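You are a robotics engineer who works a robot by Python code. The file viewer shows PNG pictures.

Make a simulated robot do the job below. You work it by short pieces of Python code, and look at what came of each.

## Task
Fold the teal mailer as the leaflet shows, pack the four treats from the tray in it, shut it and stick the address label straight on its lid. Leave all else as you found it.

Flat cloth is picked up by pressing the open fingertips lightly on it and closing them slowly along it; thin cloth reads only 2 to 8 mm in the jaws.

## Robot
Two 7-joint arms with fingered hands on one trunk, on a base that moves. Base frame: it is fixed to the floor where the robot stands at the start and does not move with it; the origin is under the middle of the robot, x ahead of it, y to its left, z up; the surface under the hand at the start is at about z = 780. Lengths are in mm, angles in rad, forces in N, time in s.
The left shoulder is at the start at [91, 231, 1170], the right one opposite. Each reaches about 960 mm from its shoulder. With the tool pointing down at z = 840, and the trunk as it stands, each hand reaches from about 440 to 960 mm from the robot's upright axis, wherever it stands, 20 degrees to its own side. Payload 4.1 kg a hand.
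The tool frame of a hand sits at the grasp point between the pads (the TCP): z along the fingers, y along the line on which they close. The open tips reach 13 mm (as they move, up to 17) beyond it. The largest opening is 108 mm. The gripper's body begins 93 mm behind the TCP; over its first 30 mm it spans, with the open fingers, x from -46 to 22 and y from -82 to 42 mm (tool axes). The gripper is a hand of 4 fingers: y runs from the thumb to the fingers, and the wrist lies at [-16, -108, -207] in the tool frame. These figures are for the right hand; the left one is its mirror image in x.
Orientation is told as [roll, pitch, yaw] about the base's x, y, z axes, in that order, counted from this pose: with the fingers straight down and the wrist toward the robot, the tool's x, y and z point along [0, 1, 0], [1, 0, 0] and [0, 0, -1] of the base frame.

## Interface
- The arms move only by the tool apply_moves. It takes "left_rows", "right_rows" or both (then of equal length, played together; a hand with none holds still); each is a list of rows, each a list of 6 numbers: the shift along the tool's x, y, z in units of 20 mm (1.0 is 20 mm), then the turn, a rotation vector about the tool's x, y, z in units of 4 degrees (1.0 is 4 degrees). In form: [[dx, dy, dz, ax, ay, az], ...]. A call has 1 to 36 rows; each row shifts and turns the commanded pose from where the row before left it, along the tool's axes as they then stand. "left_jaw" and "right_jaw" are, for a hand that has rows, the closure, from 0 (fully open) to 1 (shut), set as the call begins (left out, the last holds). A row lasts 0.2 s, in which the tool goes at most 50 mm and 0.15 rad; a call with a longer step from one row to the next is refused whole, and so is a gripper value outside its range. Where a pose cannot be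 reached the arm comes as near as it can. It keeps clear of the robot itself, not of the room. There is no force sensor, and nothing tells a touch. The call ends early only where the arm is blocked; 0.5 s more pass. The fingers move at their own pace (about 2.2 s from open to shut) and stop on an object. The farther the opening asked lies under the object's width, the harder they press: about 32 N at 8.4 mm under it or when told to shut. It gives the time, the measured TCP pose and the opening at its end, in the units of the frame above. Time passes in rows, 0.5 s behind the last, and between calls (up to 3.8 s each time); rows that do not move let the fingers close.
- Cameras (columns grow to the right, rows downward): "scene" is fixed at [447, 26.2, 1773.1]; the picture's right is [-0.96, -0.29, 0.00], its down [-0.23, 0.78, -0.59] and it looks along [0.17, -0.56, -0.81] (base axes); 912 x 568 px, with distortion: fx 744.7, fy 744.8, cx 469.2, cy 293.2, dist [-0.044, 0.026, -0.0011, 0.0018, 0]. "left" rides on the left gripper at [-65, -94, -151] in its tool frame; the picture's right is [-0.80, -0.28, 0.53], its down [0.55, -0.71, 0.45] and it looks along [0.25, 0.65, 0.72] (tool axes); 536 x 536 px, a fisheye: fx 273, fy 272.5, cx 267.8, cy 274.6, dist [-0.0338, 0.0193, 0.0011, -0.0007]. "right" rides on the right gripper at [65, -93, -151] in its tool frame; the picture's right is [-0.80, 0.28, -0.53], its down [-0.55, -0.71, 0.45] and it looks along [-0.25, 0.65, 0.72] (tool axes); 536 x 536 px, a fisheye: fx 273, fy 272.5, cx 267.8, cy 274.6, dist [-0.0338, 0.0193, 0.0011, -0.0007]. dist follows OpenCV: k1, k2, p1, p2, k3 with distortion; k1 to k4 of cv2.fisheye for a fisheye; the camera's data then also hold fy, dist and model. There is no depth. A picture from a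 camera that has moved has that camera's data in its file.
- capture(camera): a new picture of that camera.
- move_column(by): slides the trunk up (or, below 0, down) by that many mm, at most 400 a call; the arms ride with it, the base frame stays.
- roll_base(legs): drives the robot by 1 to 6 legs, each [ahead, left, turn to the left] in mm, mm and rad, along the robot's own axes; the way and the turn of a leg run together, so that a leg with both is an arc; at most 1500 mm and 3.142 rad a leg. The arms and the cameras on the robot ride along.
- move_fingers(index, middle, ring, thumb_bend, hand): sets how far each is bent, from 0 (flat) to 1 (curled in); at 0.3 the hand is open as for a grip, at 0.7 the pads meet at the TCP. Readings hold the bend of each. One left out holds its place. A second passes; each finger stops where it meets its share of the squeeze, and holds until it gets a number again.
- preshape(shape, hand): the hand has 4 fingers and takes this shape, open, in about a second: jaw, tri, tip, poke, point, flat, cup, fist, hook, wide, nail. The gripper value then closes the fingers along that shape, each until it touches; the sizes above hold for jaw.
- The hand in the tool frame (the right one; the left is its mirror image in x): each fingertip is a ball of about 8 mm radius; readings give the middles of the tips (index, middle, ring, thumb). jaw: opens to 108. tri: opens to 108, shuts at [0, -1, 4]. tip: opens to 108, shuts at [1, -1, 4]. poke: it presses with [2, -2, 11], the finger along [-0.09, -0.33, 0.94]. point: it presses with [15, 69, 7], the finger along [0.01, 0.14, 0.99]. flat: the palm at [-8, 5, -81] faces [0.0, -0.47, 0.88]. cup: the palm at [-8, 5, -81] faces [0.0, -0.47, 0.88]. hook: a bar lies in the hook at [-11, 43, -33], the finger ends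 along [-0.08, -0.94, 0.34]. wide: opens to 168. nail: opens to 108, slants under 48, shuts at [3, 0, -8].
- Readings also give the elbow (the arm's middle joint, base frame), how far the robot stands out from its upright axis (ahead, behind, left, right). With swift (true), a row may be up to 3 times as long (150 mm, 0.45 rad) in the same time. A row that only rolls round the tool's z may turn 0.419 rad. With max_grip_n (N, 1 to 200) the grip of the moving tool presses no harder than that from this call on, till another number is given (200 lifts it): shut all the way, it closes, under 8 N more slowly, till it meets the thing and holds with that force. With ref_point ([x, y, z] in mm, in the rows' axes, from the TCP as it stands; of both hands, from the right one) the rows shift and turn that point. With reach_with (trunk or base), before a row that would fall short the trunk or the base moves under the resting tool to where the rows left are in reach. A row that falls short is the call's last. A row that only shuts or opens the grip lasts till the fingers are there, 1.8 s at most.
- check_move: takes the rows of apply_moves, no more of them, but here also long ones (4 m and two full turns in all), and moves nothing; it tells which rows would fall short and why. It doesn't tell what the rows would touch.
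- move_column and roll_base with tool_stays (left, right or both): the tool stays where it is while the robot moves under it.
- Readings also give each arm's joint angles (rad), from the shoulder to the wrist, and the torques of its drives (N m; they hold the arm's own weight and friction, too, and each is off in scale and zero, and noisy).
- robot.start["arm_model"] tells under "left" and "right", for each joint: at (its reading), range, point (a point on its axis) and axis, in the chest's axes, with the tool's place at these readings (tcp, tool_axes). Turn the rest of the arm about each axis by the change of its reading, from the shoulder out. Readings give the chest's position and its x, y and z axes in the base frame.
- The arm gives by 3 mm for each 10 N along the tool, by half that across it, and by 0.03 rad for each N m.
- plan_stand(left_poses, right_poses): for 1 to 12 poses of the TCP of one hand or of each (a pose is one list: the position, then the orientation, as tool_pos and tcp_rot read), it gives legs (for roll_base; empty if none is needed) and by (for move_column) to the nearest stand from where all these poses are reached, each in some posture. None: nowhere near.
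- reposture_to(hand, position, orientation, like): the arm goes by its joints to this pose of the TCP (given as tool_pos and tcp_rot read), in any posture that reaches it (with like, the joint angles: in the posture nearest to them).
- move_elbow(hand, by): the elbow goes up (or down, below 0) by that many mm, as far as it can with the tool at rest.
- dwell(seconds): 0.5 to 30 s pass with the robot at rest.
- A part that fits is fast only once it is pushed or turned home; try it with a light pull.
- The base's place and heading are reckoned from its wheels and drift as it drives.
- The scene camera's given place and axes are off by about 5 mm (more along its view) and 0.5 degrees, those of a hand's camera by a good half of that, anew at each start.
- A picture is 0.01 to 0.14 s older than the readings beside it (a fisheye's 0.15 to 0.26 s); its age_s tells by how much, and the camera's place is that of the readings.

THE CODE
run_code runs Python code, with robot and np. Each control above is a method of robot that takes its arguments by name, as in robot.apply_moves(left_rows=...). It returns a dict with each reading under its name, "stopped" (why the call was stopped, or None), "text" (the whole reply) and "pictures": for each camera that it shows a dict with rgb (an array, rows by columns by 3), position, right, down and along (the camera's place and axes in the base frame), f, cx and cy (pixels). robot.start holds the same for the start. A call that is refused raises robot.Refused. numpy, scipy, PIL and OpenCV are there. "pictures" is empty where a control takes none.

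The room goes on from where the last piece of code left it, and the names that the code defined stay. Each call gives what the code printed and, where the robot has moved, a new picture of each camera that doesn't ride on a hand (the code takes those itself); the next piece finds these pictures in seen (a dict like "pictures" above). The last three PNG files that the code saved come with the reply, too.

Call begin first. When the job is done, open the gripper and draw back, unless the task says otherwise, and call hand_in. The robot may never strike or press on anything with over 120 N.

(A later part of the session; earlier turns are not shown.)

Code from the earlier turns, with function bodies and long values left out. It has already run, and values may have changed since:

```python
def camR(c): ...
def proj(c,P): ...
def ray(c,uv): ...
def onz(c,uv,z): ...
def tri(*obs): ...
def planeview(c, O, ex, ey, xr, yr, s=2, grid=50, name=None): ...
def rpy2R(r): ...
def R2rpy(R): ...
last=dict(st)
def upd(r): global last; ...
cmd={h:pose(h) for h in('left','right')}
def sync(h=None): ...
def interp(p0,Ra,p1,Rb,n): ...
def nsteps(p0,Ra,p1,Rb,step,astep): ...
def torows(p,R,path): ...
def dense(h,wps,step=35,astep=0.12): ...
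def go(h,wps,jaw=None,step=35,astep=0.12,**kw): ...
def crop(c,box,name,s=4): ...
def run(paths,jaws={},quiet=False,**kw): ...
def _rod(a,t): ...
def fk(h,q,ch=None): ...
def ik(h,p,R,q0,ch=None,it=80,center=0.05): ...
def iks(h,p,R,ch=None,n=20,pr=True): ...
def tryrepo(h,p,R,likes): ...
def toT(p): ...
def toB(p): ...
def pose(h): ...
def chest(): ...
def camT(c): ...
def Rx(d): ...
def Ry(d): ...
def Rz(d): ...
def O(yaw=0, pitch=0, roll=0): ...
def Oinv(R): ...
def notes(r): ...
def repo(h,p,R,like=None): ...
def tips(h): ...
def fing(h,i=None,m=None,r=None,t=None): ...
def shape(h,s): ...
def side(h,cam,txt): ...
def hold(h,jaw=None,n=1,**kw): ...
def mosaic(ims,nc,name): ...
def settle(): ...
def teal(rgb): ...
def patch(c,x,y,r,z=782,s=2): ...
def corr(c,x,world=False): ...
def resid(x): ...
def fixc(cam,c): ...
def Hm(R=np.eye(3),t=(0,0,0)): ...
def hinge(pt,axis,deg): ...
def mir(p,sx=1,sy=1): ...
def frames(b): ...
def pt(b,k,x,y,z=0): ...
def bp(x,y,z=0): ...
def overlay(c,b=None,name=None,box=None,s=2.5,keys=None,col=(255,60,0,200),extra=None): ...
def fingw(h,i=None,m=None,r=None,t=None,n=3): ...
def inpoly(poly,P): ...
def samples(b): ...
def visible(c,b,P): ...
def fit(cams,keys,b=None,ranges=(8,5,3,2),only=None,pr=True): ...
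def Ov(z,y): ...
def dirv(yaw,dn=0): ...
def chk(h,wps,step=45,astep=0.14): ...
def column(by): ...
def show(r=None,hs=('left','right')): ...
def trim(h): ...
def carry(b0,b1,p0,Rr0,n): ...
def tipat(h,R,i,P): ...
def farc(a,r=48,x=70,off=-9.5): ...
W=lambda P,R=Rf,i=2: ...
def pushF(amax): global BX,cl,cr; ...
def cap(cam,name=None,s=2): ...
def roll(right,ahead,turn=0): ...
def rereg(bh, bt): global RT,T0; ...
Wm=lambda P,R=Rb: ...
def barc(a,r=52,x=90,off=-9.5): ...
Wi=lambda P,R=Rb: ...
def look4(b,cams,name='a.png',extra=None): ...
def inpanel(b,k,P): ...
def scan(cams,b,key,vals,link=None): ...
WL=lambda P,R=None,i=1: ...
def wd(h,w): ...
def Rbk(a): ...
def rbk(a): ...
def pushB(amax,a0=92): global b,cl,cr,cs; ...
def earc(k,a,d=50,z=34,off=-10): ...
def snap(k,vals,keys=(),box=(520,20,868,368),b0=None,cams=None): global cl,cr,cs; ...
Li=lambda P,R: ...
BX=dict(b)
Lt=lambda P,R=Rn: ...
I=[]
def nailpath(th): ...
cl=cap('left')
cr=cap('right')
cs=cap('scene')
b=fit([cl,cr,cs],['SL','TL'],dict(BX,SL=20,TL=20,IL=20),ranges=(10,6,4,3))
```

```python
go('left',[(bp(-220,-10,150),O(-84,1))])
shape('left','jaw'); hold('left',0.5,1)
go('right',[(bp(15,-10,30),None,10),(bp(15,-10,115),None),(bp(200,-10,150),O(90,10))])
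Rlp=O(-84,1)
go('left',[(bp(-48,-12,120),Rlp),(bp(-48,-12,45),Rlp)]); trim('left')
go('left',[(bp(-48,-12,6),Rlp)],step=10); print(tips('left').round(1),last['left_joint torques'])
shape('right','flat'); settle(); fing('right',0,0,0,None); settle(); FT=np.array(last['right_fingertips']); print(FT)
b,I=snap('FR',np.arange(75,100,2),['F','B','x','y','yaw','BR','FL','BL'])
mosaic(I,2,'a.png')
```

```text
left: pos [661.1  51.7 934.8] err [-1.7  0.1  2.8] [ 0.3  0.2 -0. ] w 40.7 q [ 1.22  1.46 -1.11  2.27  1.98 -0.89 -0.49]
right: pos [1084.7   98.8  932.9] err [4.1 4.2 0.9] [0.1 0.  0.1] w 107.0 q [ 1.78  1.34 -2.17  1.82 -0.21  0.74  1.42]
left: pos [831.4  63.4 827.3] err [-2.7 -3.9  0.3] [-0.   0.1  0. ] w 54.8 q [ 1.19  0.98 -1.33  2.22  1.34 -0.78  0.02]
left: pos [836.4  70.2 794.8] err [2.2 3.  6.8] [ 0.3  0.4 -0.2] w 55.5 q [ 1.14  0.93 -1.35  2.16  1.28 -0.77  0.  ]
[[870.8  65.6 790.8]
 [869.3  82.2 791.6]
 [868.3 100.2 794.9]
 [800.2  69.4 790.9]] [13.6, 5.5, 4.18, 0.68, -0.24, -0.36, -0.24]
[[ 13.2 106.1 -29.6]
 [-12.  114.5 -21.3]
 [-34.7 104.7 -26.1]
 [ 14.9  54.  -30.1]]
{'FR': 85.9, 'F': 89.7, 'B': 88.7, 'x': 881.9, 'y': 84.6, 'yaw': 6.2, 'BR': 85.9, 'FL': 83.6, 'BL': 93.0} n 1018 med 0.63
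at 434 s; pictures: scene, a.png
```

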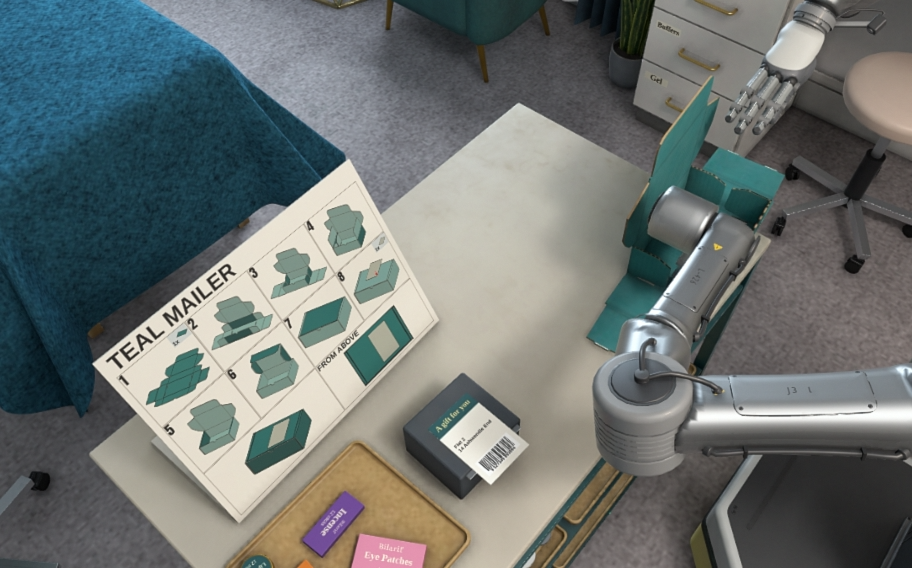

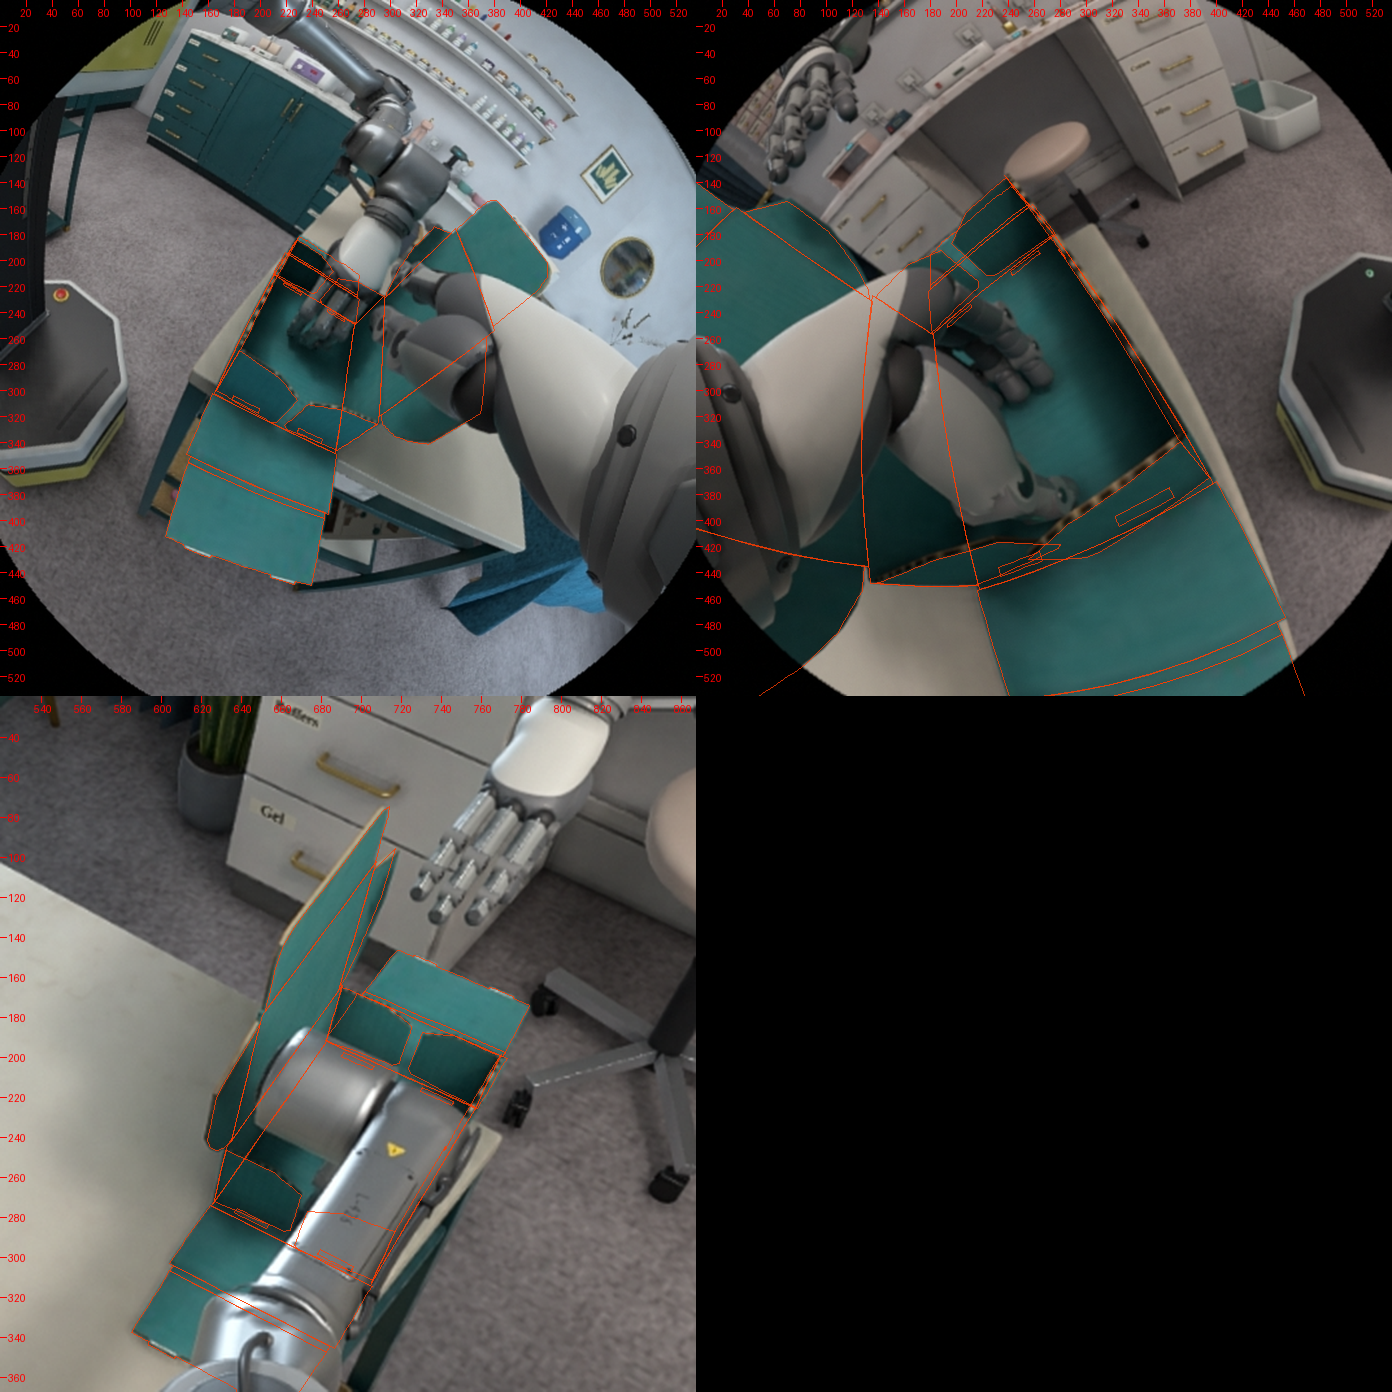

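```python
BX=dict(b)
def sarc(sx,a,r=95,y=0,off=-9.5):
    k='SR' if sx>0 else 'SL'; return pt(dict(BX,**{k:a}),k,sx*(113.5+r),y,off)
Rs0=O(82,38)
wps=[Wm(bp(290,0,90),O(82,25)),Wm(bp(290,0,-28),Rs0),Wm(bp(210,0,-26),Rs0)+(15,)]
arc=[Wm(sarc(1,a),O(82+a*0.1,38-a*0.12)) for a in range(0,93,4)]
r=chk('right',wps+arc[::4])
if 'every row' in r['text']:
    go('right',wps); trim('right')
    go('right',arc[:12])
    b,I=snap('SR',np.arange(25,60,2),['TR','x','y','yaw','rol','z'])
    go('right',arc[12:])
    b,I2=snap('SR',np.arange(70,100,2),['TR','x','y','yaw'],b0=dict(BX,TR=6,IR=6))
    mosaic([I[0],I[2],I2[1],I2[2]],2,'a.png')
```

```text
21 every row is in reach
right fingertips at the last pose, as now bent (base frame): [[246.0, -995.0, 876.0], [274.0, -994.0, 873.0], [290.0, -1013.0, 873.0], [226.0, -1037.0, 852.0]]
right: pos [1168.1   84.4  668.9] err [ 2.7 -0.2  0.2] [ 0.2 -0.2 -0.3] w 37.8 q [ 0.91  1.14 -1.93  1.36  0.42  1.06  0.47]
right: pos [1154.2   90.1  762. ] err [1.  2.5 0.7] [-0.3  0.5 -0.1] w 35.5 q [ 1.12  1.28 -1.97  1.56  0.28  0.97  0.66]
{'SR': 46.7, 'TR': -0.9, 'x': 882.9, 'y': 84.3, 'yaw': 6.1, 'rol': -0.1, 'z': 782.5} n 859 med 0.54
right: pos [1095.7   89.5  806.8] err [2.1 2.1 0.4] [-0.1  0.3  0.2] w 35.0 q [ 1.29  1.26 -2.01  1.7   0.16  0.81  0.81]
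{'SR': 92.6, 'TR': -3.3, 'x': 882.0, 'y': 85.4, 'yaw': 6.0} n 915 med 0.71
at 447 s; pictures: scene, a.png
```

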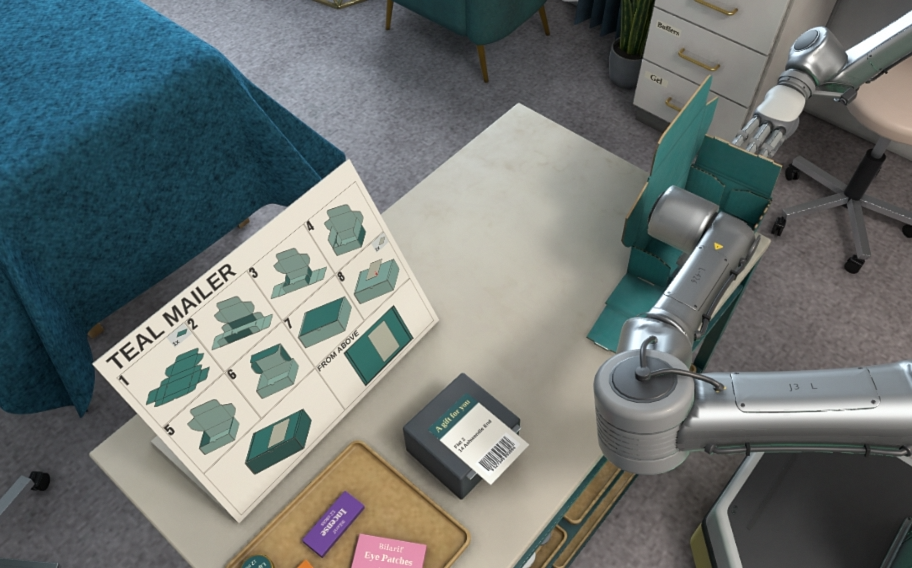

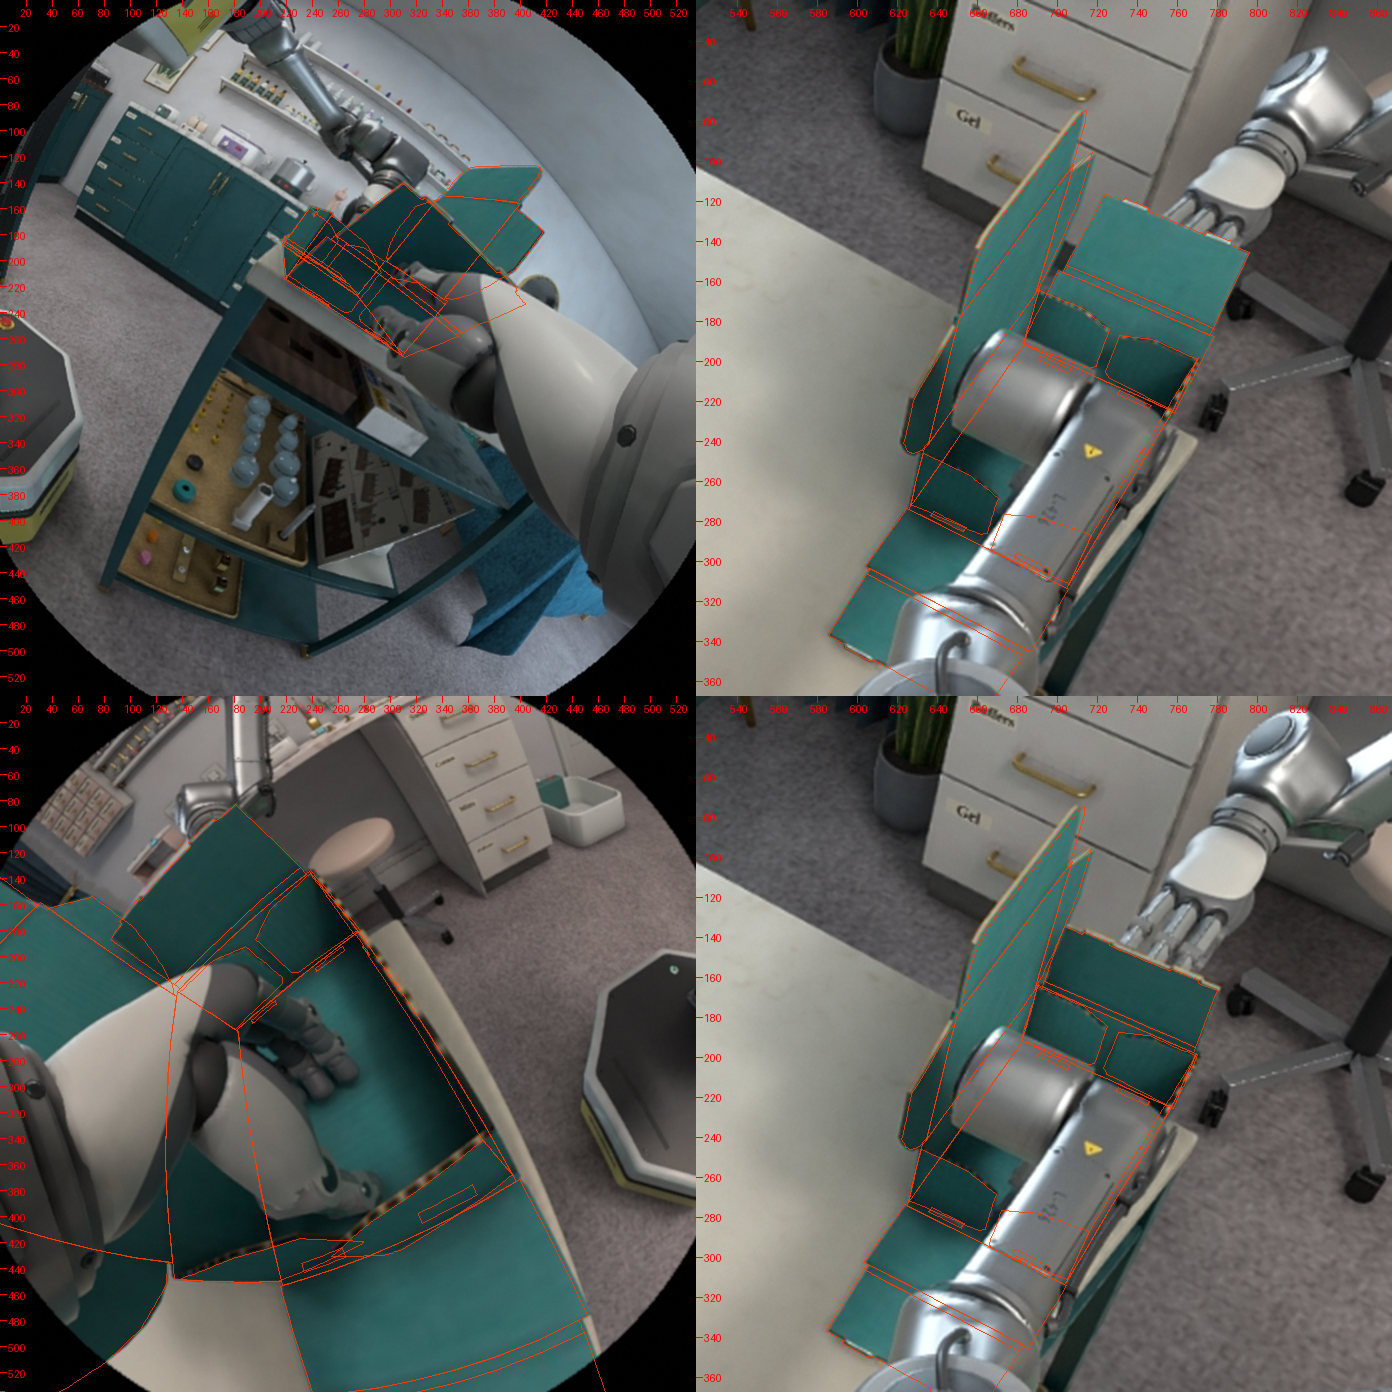

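```python
go('right',[Wm(sarc(1,a),O(82+a*0.1,38-a*0.12)) for a in range(86,45,-6)]+[Wm(bp(290,0,70),O(88,30))+(20,)])
b,I=snap('SR',np.arange(35,75,2),['TR','x','y','yaw'],b0=dict(BX,TR=0,IR=0))
BX=dict(b)
shape('right','jaw'); settle(); hold('right',0,1); settle(); print(last['right_fingertips'],last['right_grip_width'])
mosaic([I[0],I[2]],2,'a.png')
```

```text
right: pos [1258.7  104.   775. ] err [ 0.4  3.3 -1.3] [-0.   0.4  0.2] w 35.0 q [ 1.09  1.28 -2.    1.25  0.2   1.26  0.7 ]
{'SR': 51.0, 'TR': 8.3, 'x': 881.9, 'y': 84.9, 'yaw': 5.9} n 873 med 0.81
[[7.5, 60.6, 4.2], [-8.6, 61.7, 4.3], [-26.6, 62.2, 0.0], [-6.4, -60.7, 1.4]] 106.0
at 453 s; pictures: scene, a.png
```

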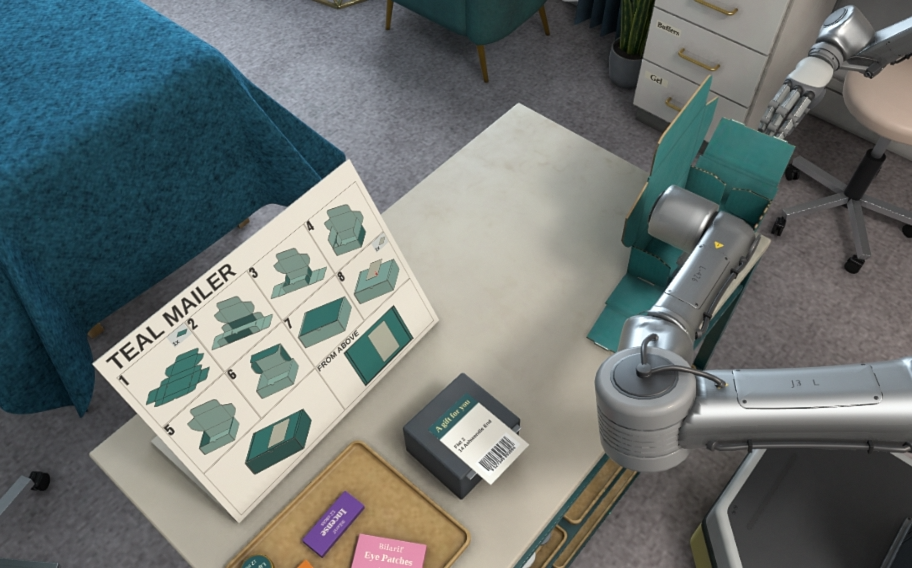

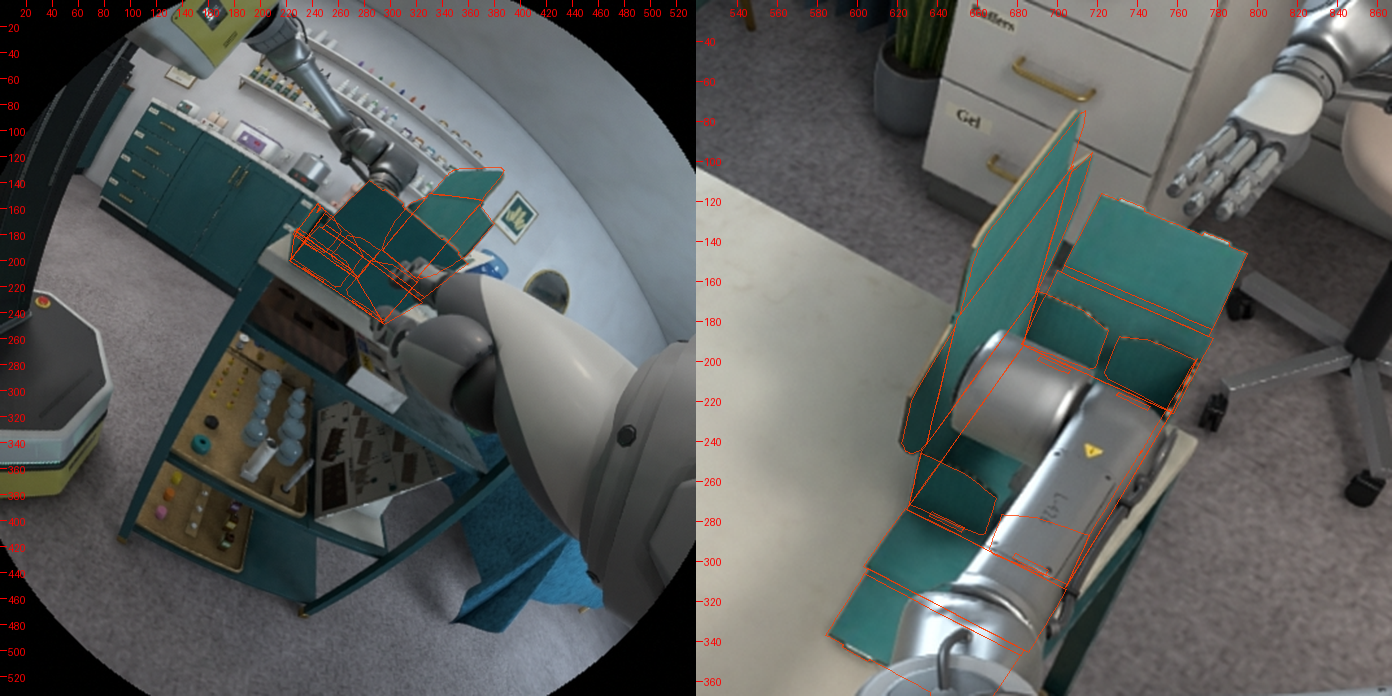

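```python
def rollpose(h,S,phi,d=45,y=0,thumb=None,pitch=None,sep=122.5,off=-9.8):
    sx=1 if h=='right' else -1; n='R' if sx>0 else 'L'
    bb=dict(BX,x=0,y=0,z=0,yaw=0,pit=0,rol=0,**{'S'+n:S,'T'+n:phi/2,'I'+n:phi/2})
    f=pt(bb,'I'+n,sx*(191.5+d),0,off); f=np.array([abs(f[0]),f[2]])
    if thumb is not None:
        v=f-np.array(thumb,float); sep=np.linalg.norm(v); pitch=np.degrees(np.arctan2(v[1],-v[0]))
    Rr=O(BX['yaw']+90*sx,pitch); tip=np.array([-9*sx,sep/2,3.5])
    c=float(np.clip(1-(sep-16)/106.5,0,1))
    return bp(sx*f[0],y,f[1])-Rr@tip,Rr,c
PH=[0,20,45,70,90,120,150,170,180]
TX=[219,193,160,130,124.5,124.5,124.5,124.5,124.5]; TZ=[48,50,50,48,47,46,41,35,31]
def rp(h,phi,**k): return rollpose(h,90,phi,thumb=(np.interp(phi,PH,TX),np.interp(phi,PH,TZ)),**k)
for phi in PH:
    p,Rr,c=rp('right',phi); print(phi,inpanel(BX,'base',p).round(1),Oinv(Rr).round(1),round(c,2))
wps=[rollpose('right',50,0,pitch=42,off=-30)[:2]]+[rollpose('right',S,0,pitch=42-(S-50)*0.1)[:2] for S in range(50,91,5)]
chk('right',wps+[rp('right',phi)[:2] for phi in PH])
```

```text
0 [173.3  -9.   88.3] [95.9 38.1  0. ] 0.01
20 [151.9  -9.   89.4] [95.9 40.3 -0. ] 0.08
45 [125.4  -9.   85.7] [95.9 41.9  0. ] 0.22
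70 [102.8  -9.   77.3] [95.9 42.1  0. ] 0.4
90 [96.1 -9.  69.4] [95.9 32.7  0. ] 0.47
120 [95.1 -9.  56.8] [95.9 13.7  0. ] 0.57
150 [100.2  -9.   43.6] [95.9 -2.2  0. ] 0.7
170 [106.5  -9.   35.7] [95.9 -9.   0. ] 0.82
180 [110.3  -9.   32.2] [95.9 -9.4  0. ] 0.89
25 every row is in reach
right fingertips at the last pose, as now bent (base frame): [[284.0, -903.0, 800.0], [300.0, -906.0, 800.0], [318.0, -911.0, 804.0], [262.0, -1021.0, 822.0]]
at 453 s; pictures: scene
```

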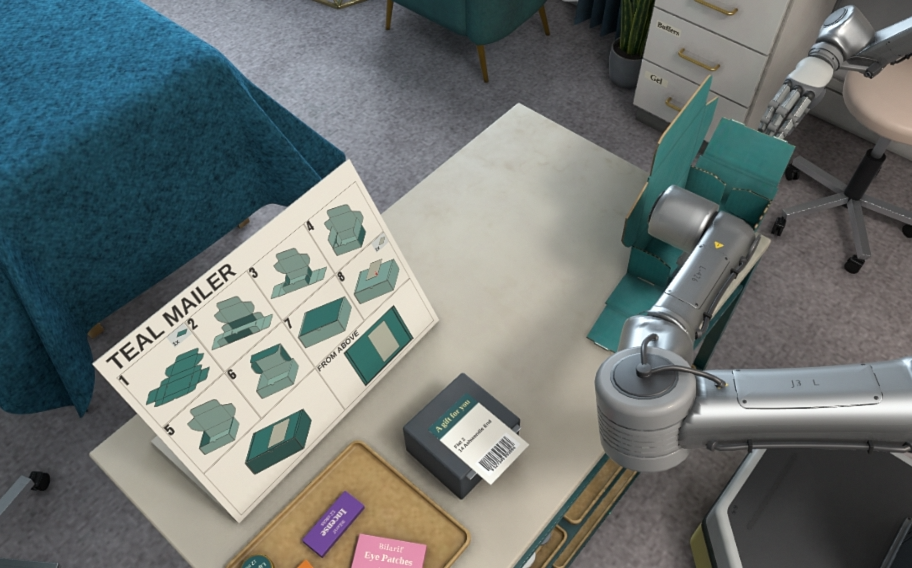

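```python
def rollto(h,phis,**k):
    for phi in phis:
        p,Rr,c=rp(h,phi,**k); path=dense(h,[(p,Rr)],step=6,astep=0.05)
        run({h:path},{h:c},quiet=True,max_grip_n=30)
    show(None,[h]); print([inpanel(BX,'base',t).round(1) for t in tips(h)])
go('right',wps[:1]); trim('right')
go('right',wps[1:])
rollto('right',range(10,91,10))
b,I=snap('TR',np.arange(20,70,3),['IR','SR','x','y','yaw','B','F'],b0=dict(BX,SR=90,TR=45,IR=45))
mosaic(I,2,'a.png')
```

```text
right: pos [1144.9  105.9  819.4] err [0.1 3.  0.8] [-0.   0.1  0.3] w 106.0 q [ 1.15  1.2  -1.94  1.38  0.25  1.29  0.72]
right: pos [1055.8   93.7  869.1] err [ 0.2 -0.1 -0.9] [-0.2  0.1 -0.2] w 106.0 q [ 1.28  1.24 -1.91  1.69  0.22  0.96  0.83]
right: pos [980.7  86.4 852.6] err [2.3 0.6 1.2] [-0.1  0.3 -0.3] w 56.2 q [ 1.31  1.14 -1.9   1.8   0.2   0.7   0.87]
[array([ 65.8, -17.8,  87.2]), array([67.1,  2.2, 86.1]), array([67.6, 19. , 90.9]), array([127.9,  -5.1,  47.9])]
{'TR': 58.3, 'IR': 25.8, 'SR': 90.5, 'x': 882.0, 'y': 83.9, 'yaw': 6.0, 'B': 87.5, 'F': 89.9} n 872 med 0.56
at 467 s; pictures: scene, a.png
```

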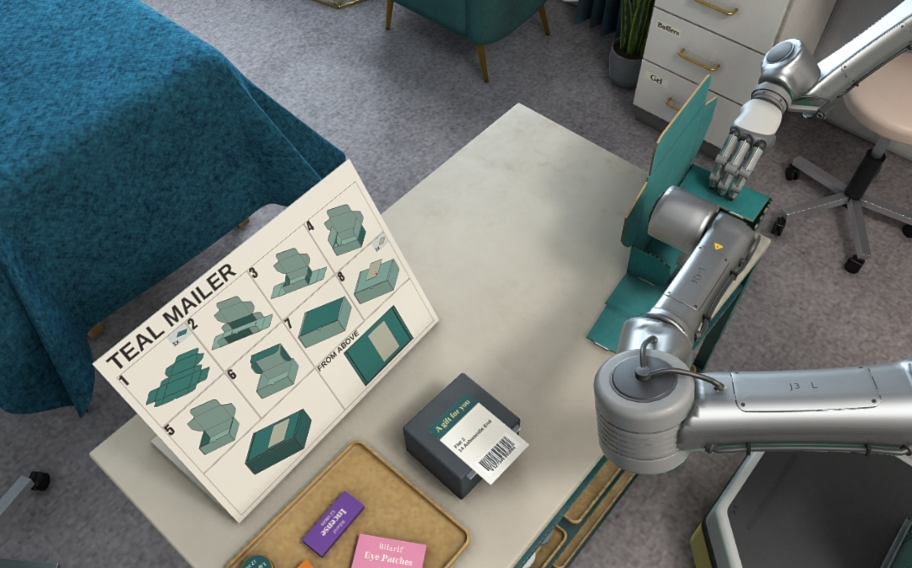

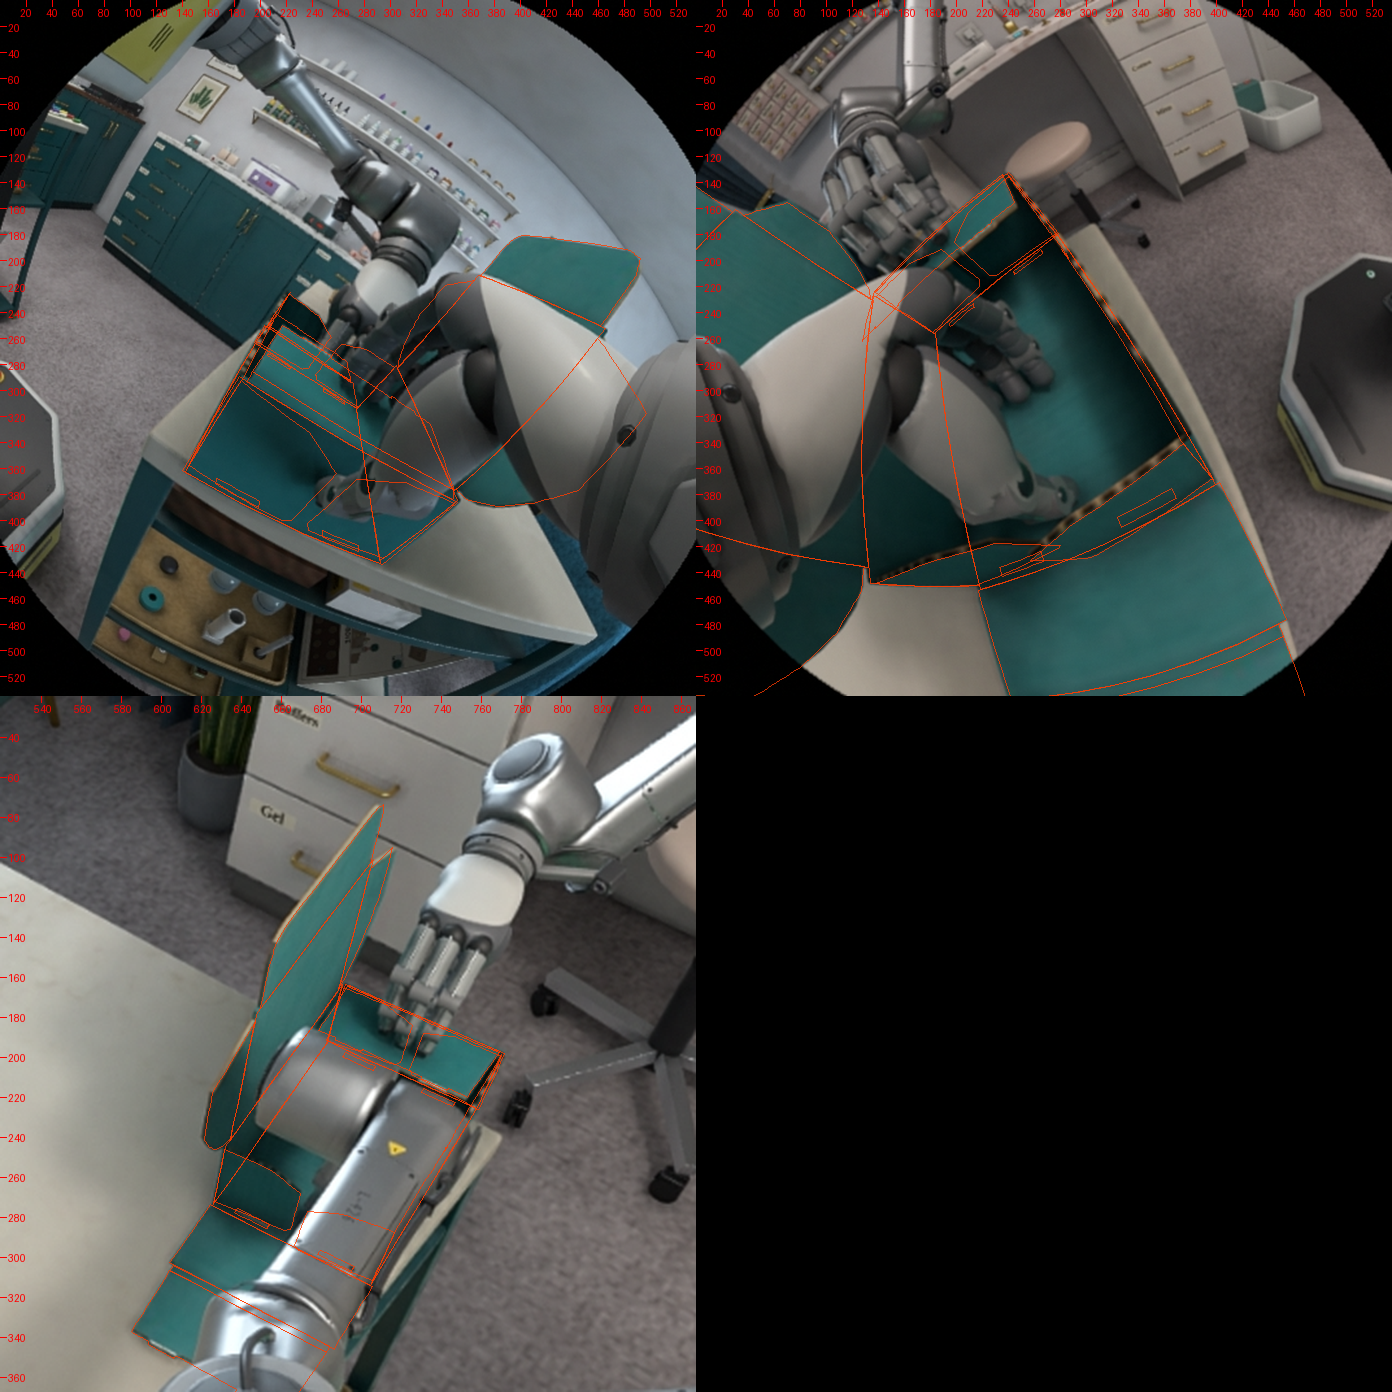

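```python
rollto('right',range(100,141,10))
b,I=snap('IR',np.arange(30,80,3),['TR','SR','x','y','yaw','B','F'],b0=dict(BX,SR=90,TR=80,IR=55,BR=90,FR=90))
I[0]=overlay(cr,b,None,(120,220,400,500),2.485)
mosaic(I,2,'a.png'); print(last['right_joint torques'])
```

```text
right: pos [980.5  86.3 828.5] err [ 0.3  0.4 -1.1] [0.1 0.4 0.1] w 38.6 q [ 1.72  0.97 -2.29  1.85 -0.03  0.4   1.23]
[array([ 71.8, -18.1,  44.1]), array([70.9,  1. , 45. ]), array([74.1, 18.2, 47.5]), array([123.6,  -6.8,  43.7])]
{'IR': 81.5, 'TR': 53.5, 'SR': 90.4, 'x': 882.3, 'y': 86.4, 'yaw': 6.3, 'B': 88.1, 'F': 87.8} n 789 med 0.54
[20.3, 4.63, 6.37, -0.43, 0.37, 0.14, 0.05]
at 473 s; pictures: scene, a.png
```

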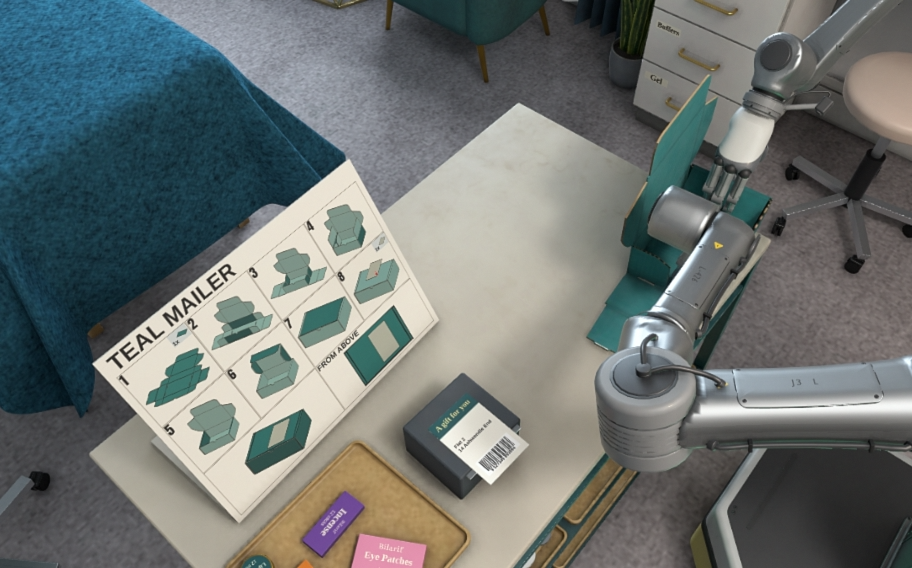

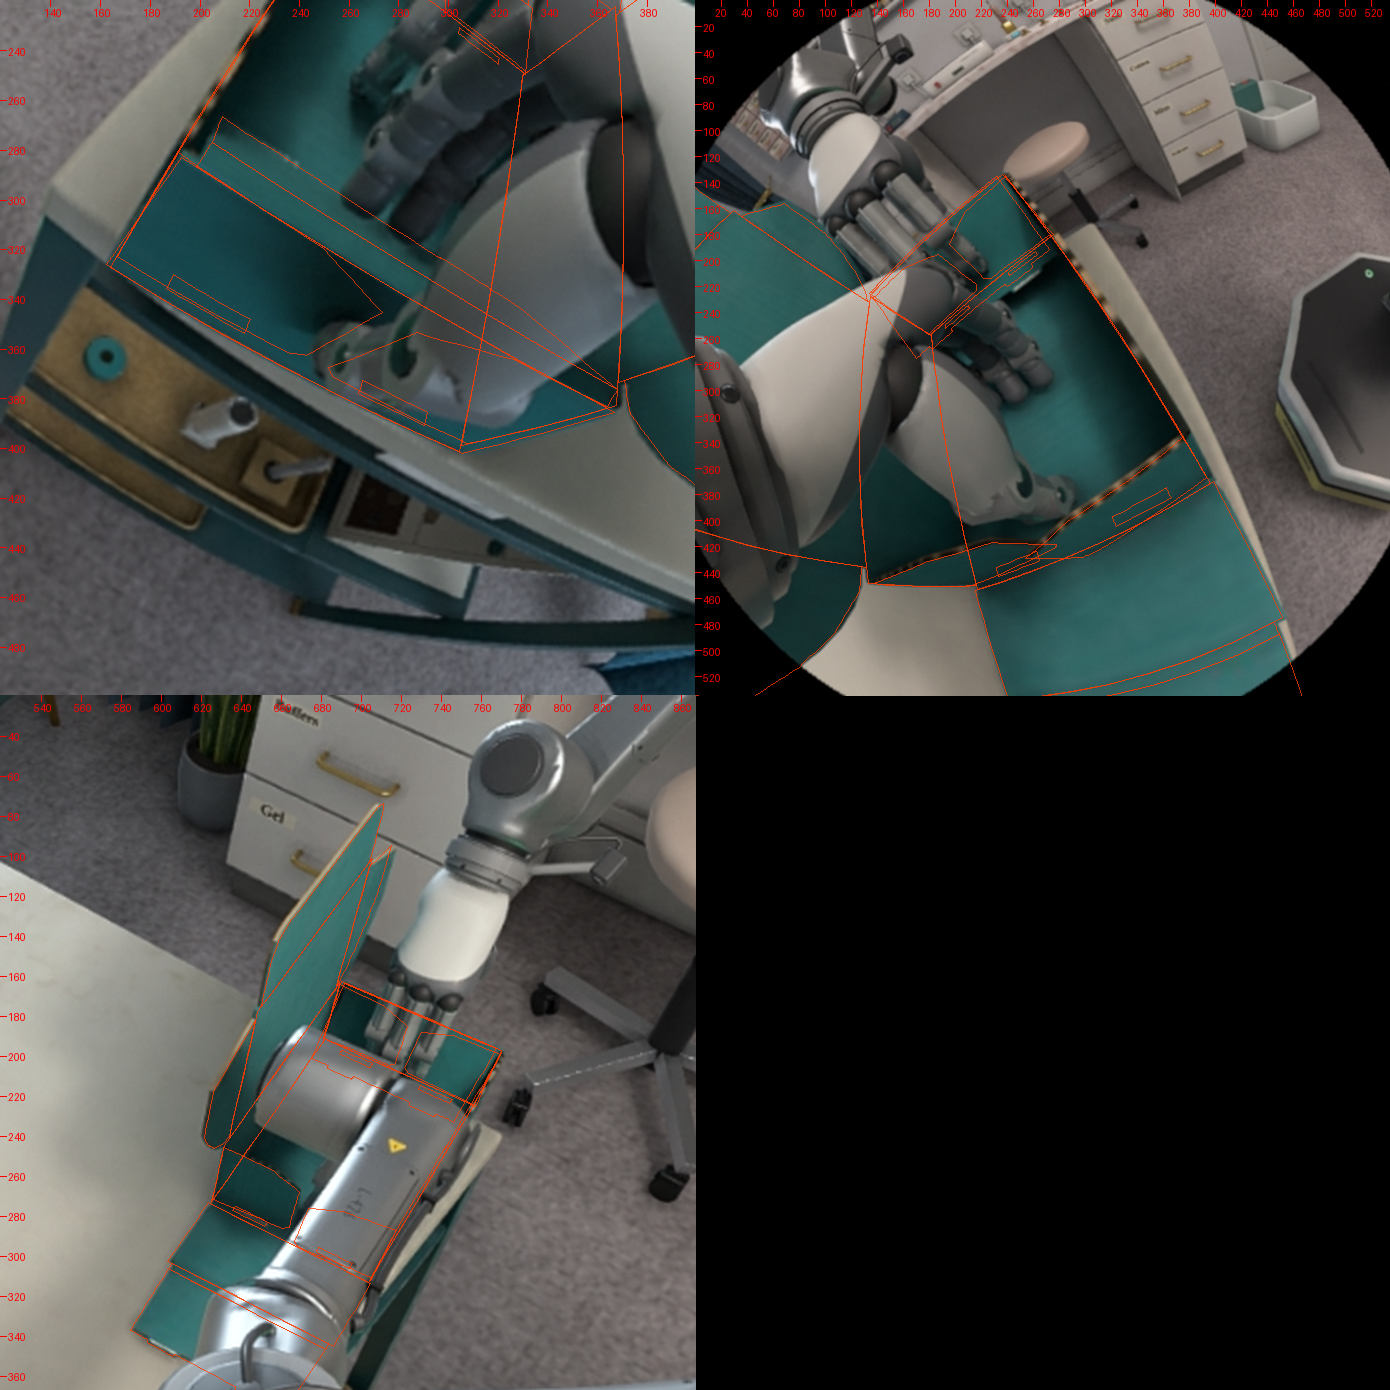

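```python
rollto('right',[148,156,163,170,175,180])
print(last['right_grip_width'])
settle(); cl0=cap('left')
hold('right',1.0,1,max_grip_n=30); hold('right',None,3); print(last['right_grip_width'],[inpanel(BX,'base',t).round(1) for t in tips('right')])
settle(); cl=cap('left'); cr=cap('right')
b=dict(BX,SR=90,TR=90,IR=90,BR=90,FR=90)
mosaic([overlay(cl0,b,None,(120,110,320,310),3.4,keys=[]),overlay(cl,b,None,(120,110,320,310),3.4,keys=['s1R','s2R']),overlay(cr,b,None,(120,220,400,500),2.43,keys=[])],2,'a.png')
```

```text
right: pos [988.4  87.  819.7] err [-4.1 -0.2  5.5] [-0.1  0.8  0. ] w 21.5 q [ 1.89  0.82 -2.47  1.85 -0.07  0.34  1.36]
[array([ 90. , -16.5,  32.7]), array([88. ,  0.9, 31.5]), array([90. , 18.1, 35.8]), array([121.1, -10. ,  37.5])]
21.5
20.9 [array([ 90.7, -19.8,  31.8]), array([88.7,  0.1, 33. ]), array([90.2, 17.1, 36.2]), array([120.4,  -9.4,  38.2])]
at 481 s; pictures: scene, a.png
```

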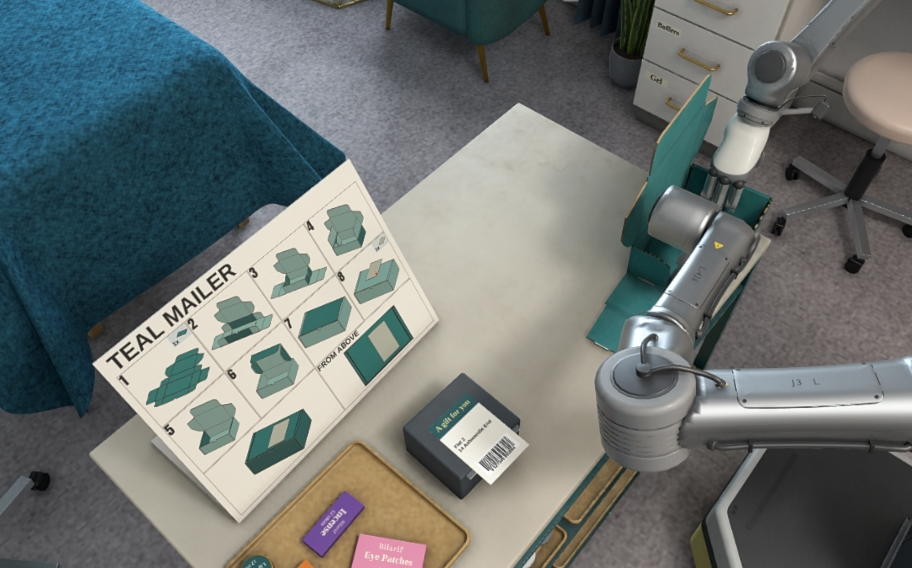

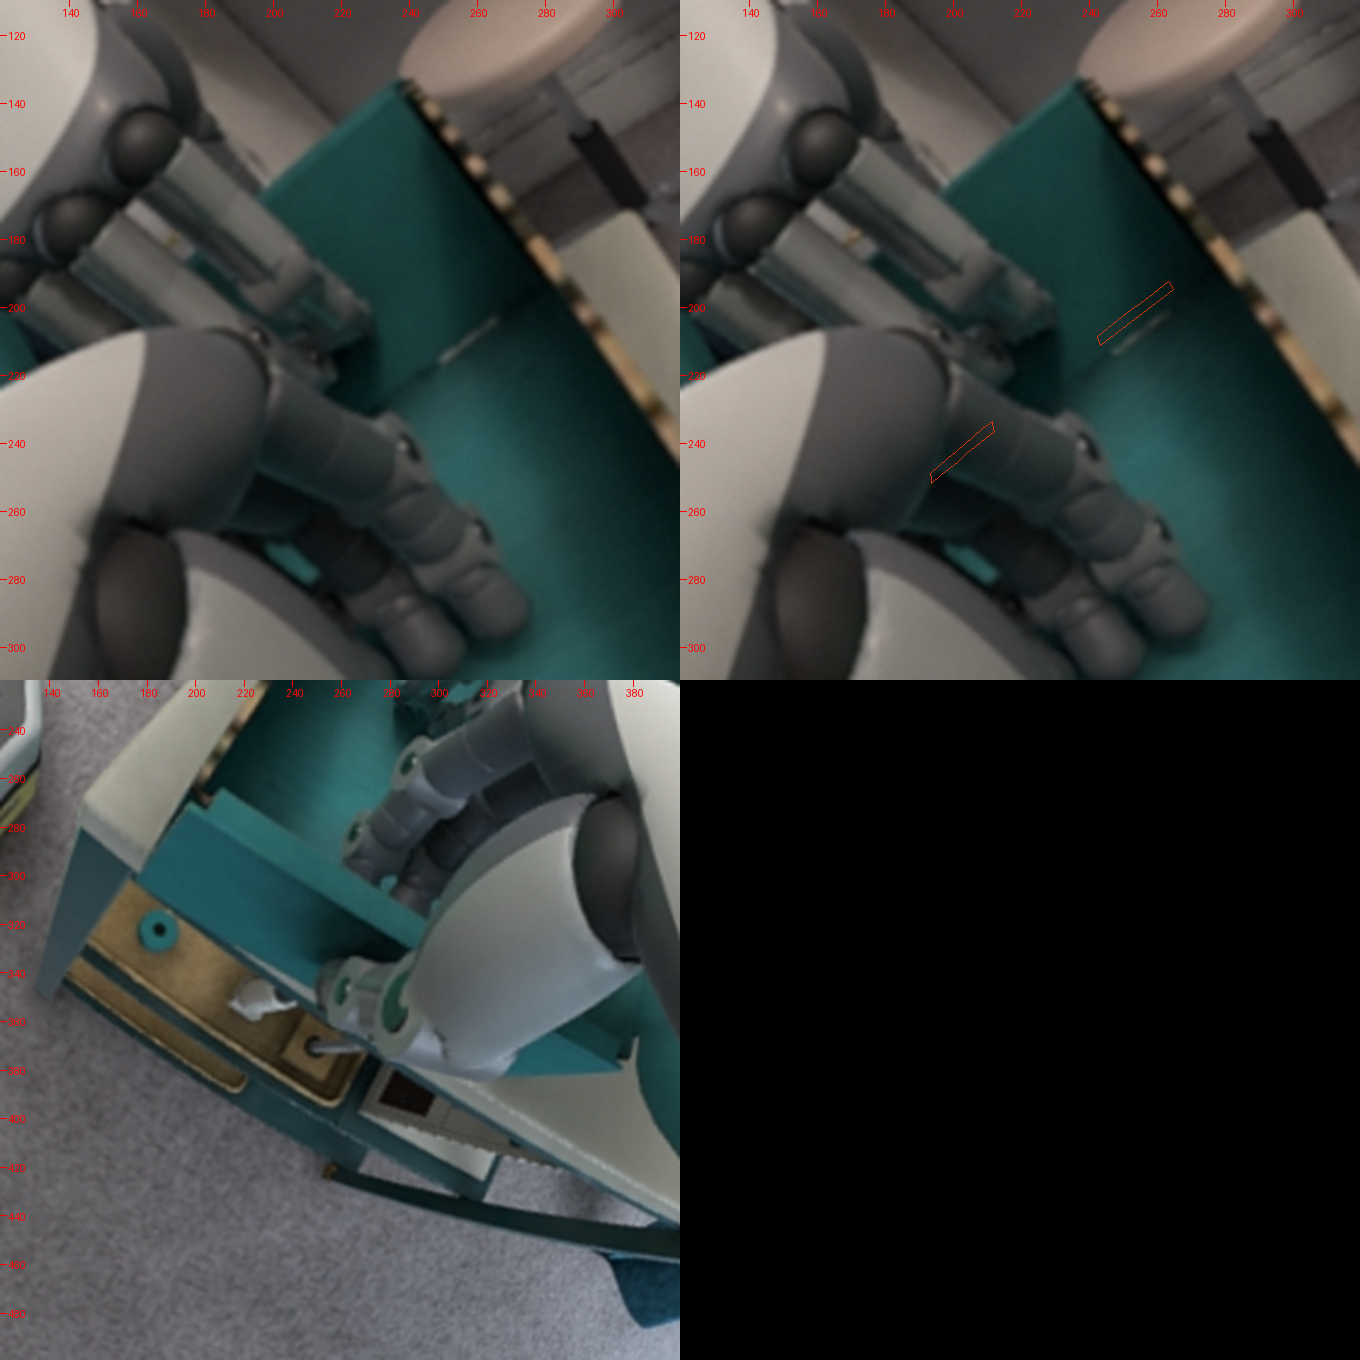

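```python
for dz in(3,3,3):
    go('right',[(cmd['right'][0]+[0,0,dz],None)],step=2); hold('right',None,2); print([inpanel(BX,'base',t).round(1) for t in tips('right')],last['right_joint torques'])
settle(); cl=cap('left'); cr=cap('right')
mosaic([overlay(cl,b,None,(120,110,320,310),3.4,keys=['s1R','s2R']),overlay(cr,b,None,(120,220,400,500),2.43,keys=[])],2,'a.png')
```

```text
right: pos [992.5  87.9 818.9] err [-0.   0.7  1.7] [-0.1  0.4 -0.1] w 16.6 q [ 1.89  0.82 -2.48  1.85 -0.07  0.35  1.37]
[array([ 99.7, -17. ,  30.2]), array([99.1,  1.5, 33.8]), array([98.9, 19.7, 35.5]), array([118.3,  -8.7,  36.3])] [19.8, 4.11, 4.46, -0.48, 0.3, 0.01, 0.02]
right: pos [992.9  86.6 819.5] err [ 0.4 -0.6 -0.7] [-0.3  0.3 -0.1] w 11.7 q [ 1.89  0.82 -2.48  1.85 -0.07  0.35  1.37]
[array([100.8, -20. ,  32.7]), array([100.1,   0.4,  33.9]), array([99.7, 17.8, 37.1]), array([119.9,  -9.8,  37.9])] [22.1, 4.56, 5.6, -0.49, 0.41, 0.44, 0.17]
right: pos [992.3  87.1 821.7] err [-0.2 -0.1 -1.5] [-0.2  0.1 -0.2] w 10.1 q [ 1.9   0.82 -2.48  1.86 -0.07  0.35  1.37]
[array([100.2, -19.3,  34.6]), array([99.9, -0.3, 36. ]), array([99.7, 17.8, 39.6]), array([119.3,  -9.2,  39.8])] [23.87, 5.19, 7.25, -0.95, 0.72, 0.43, 0.1]
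at 488 s; pictures: scene, a.png
```

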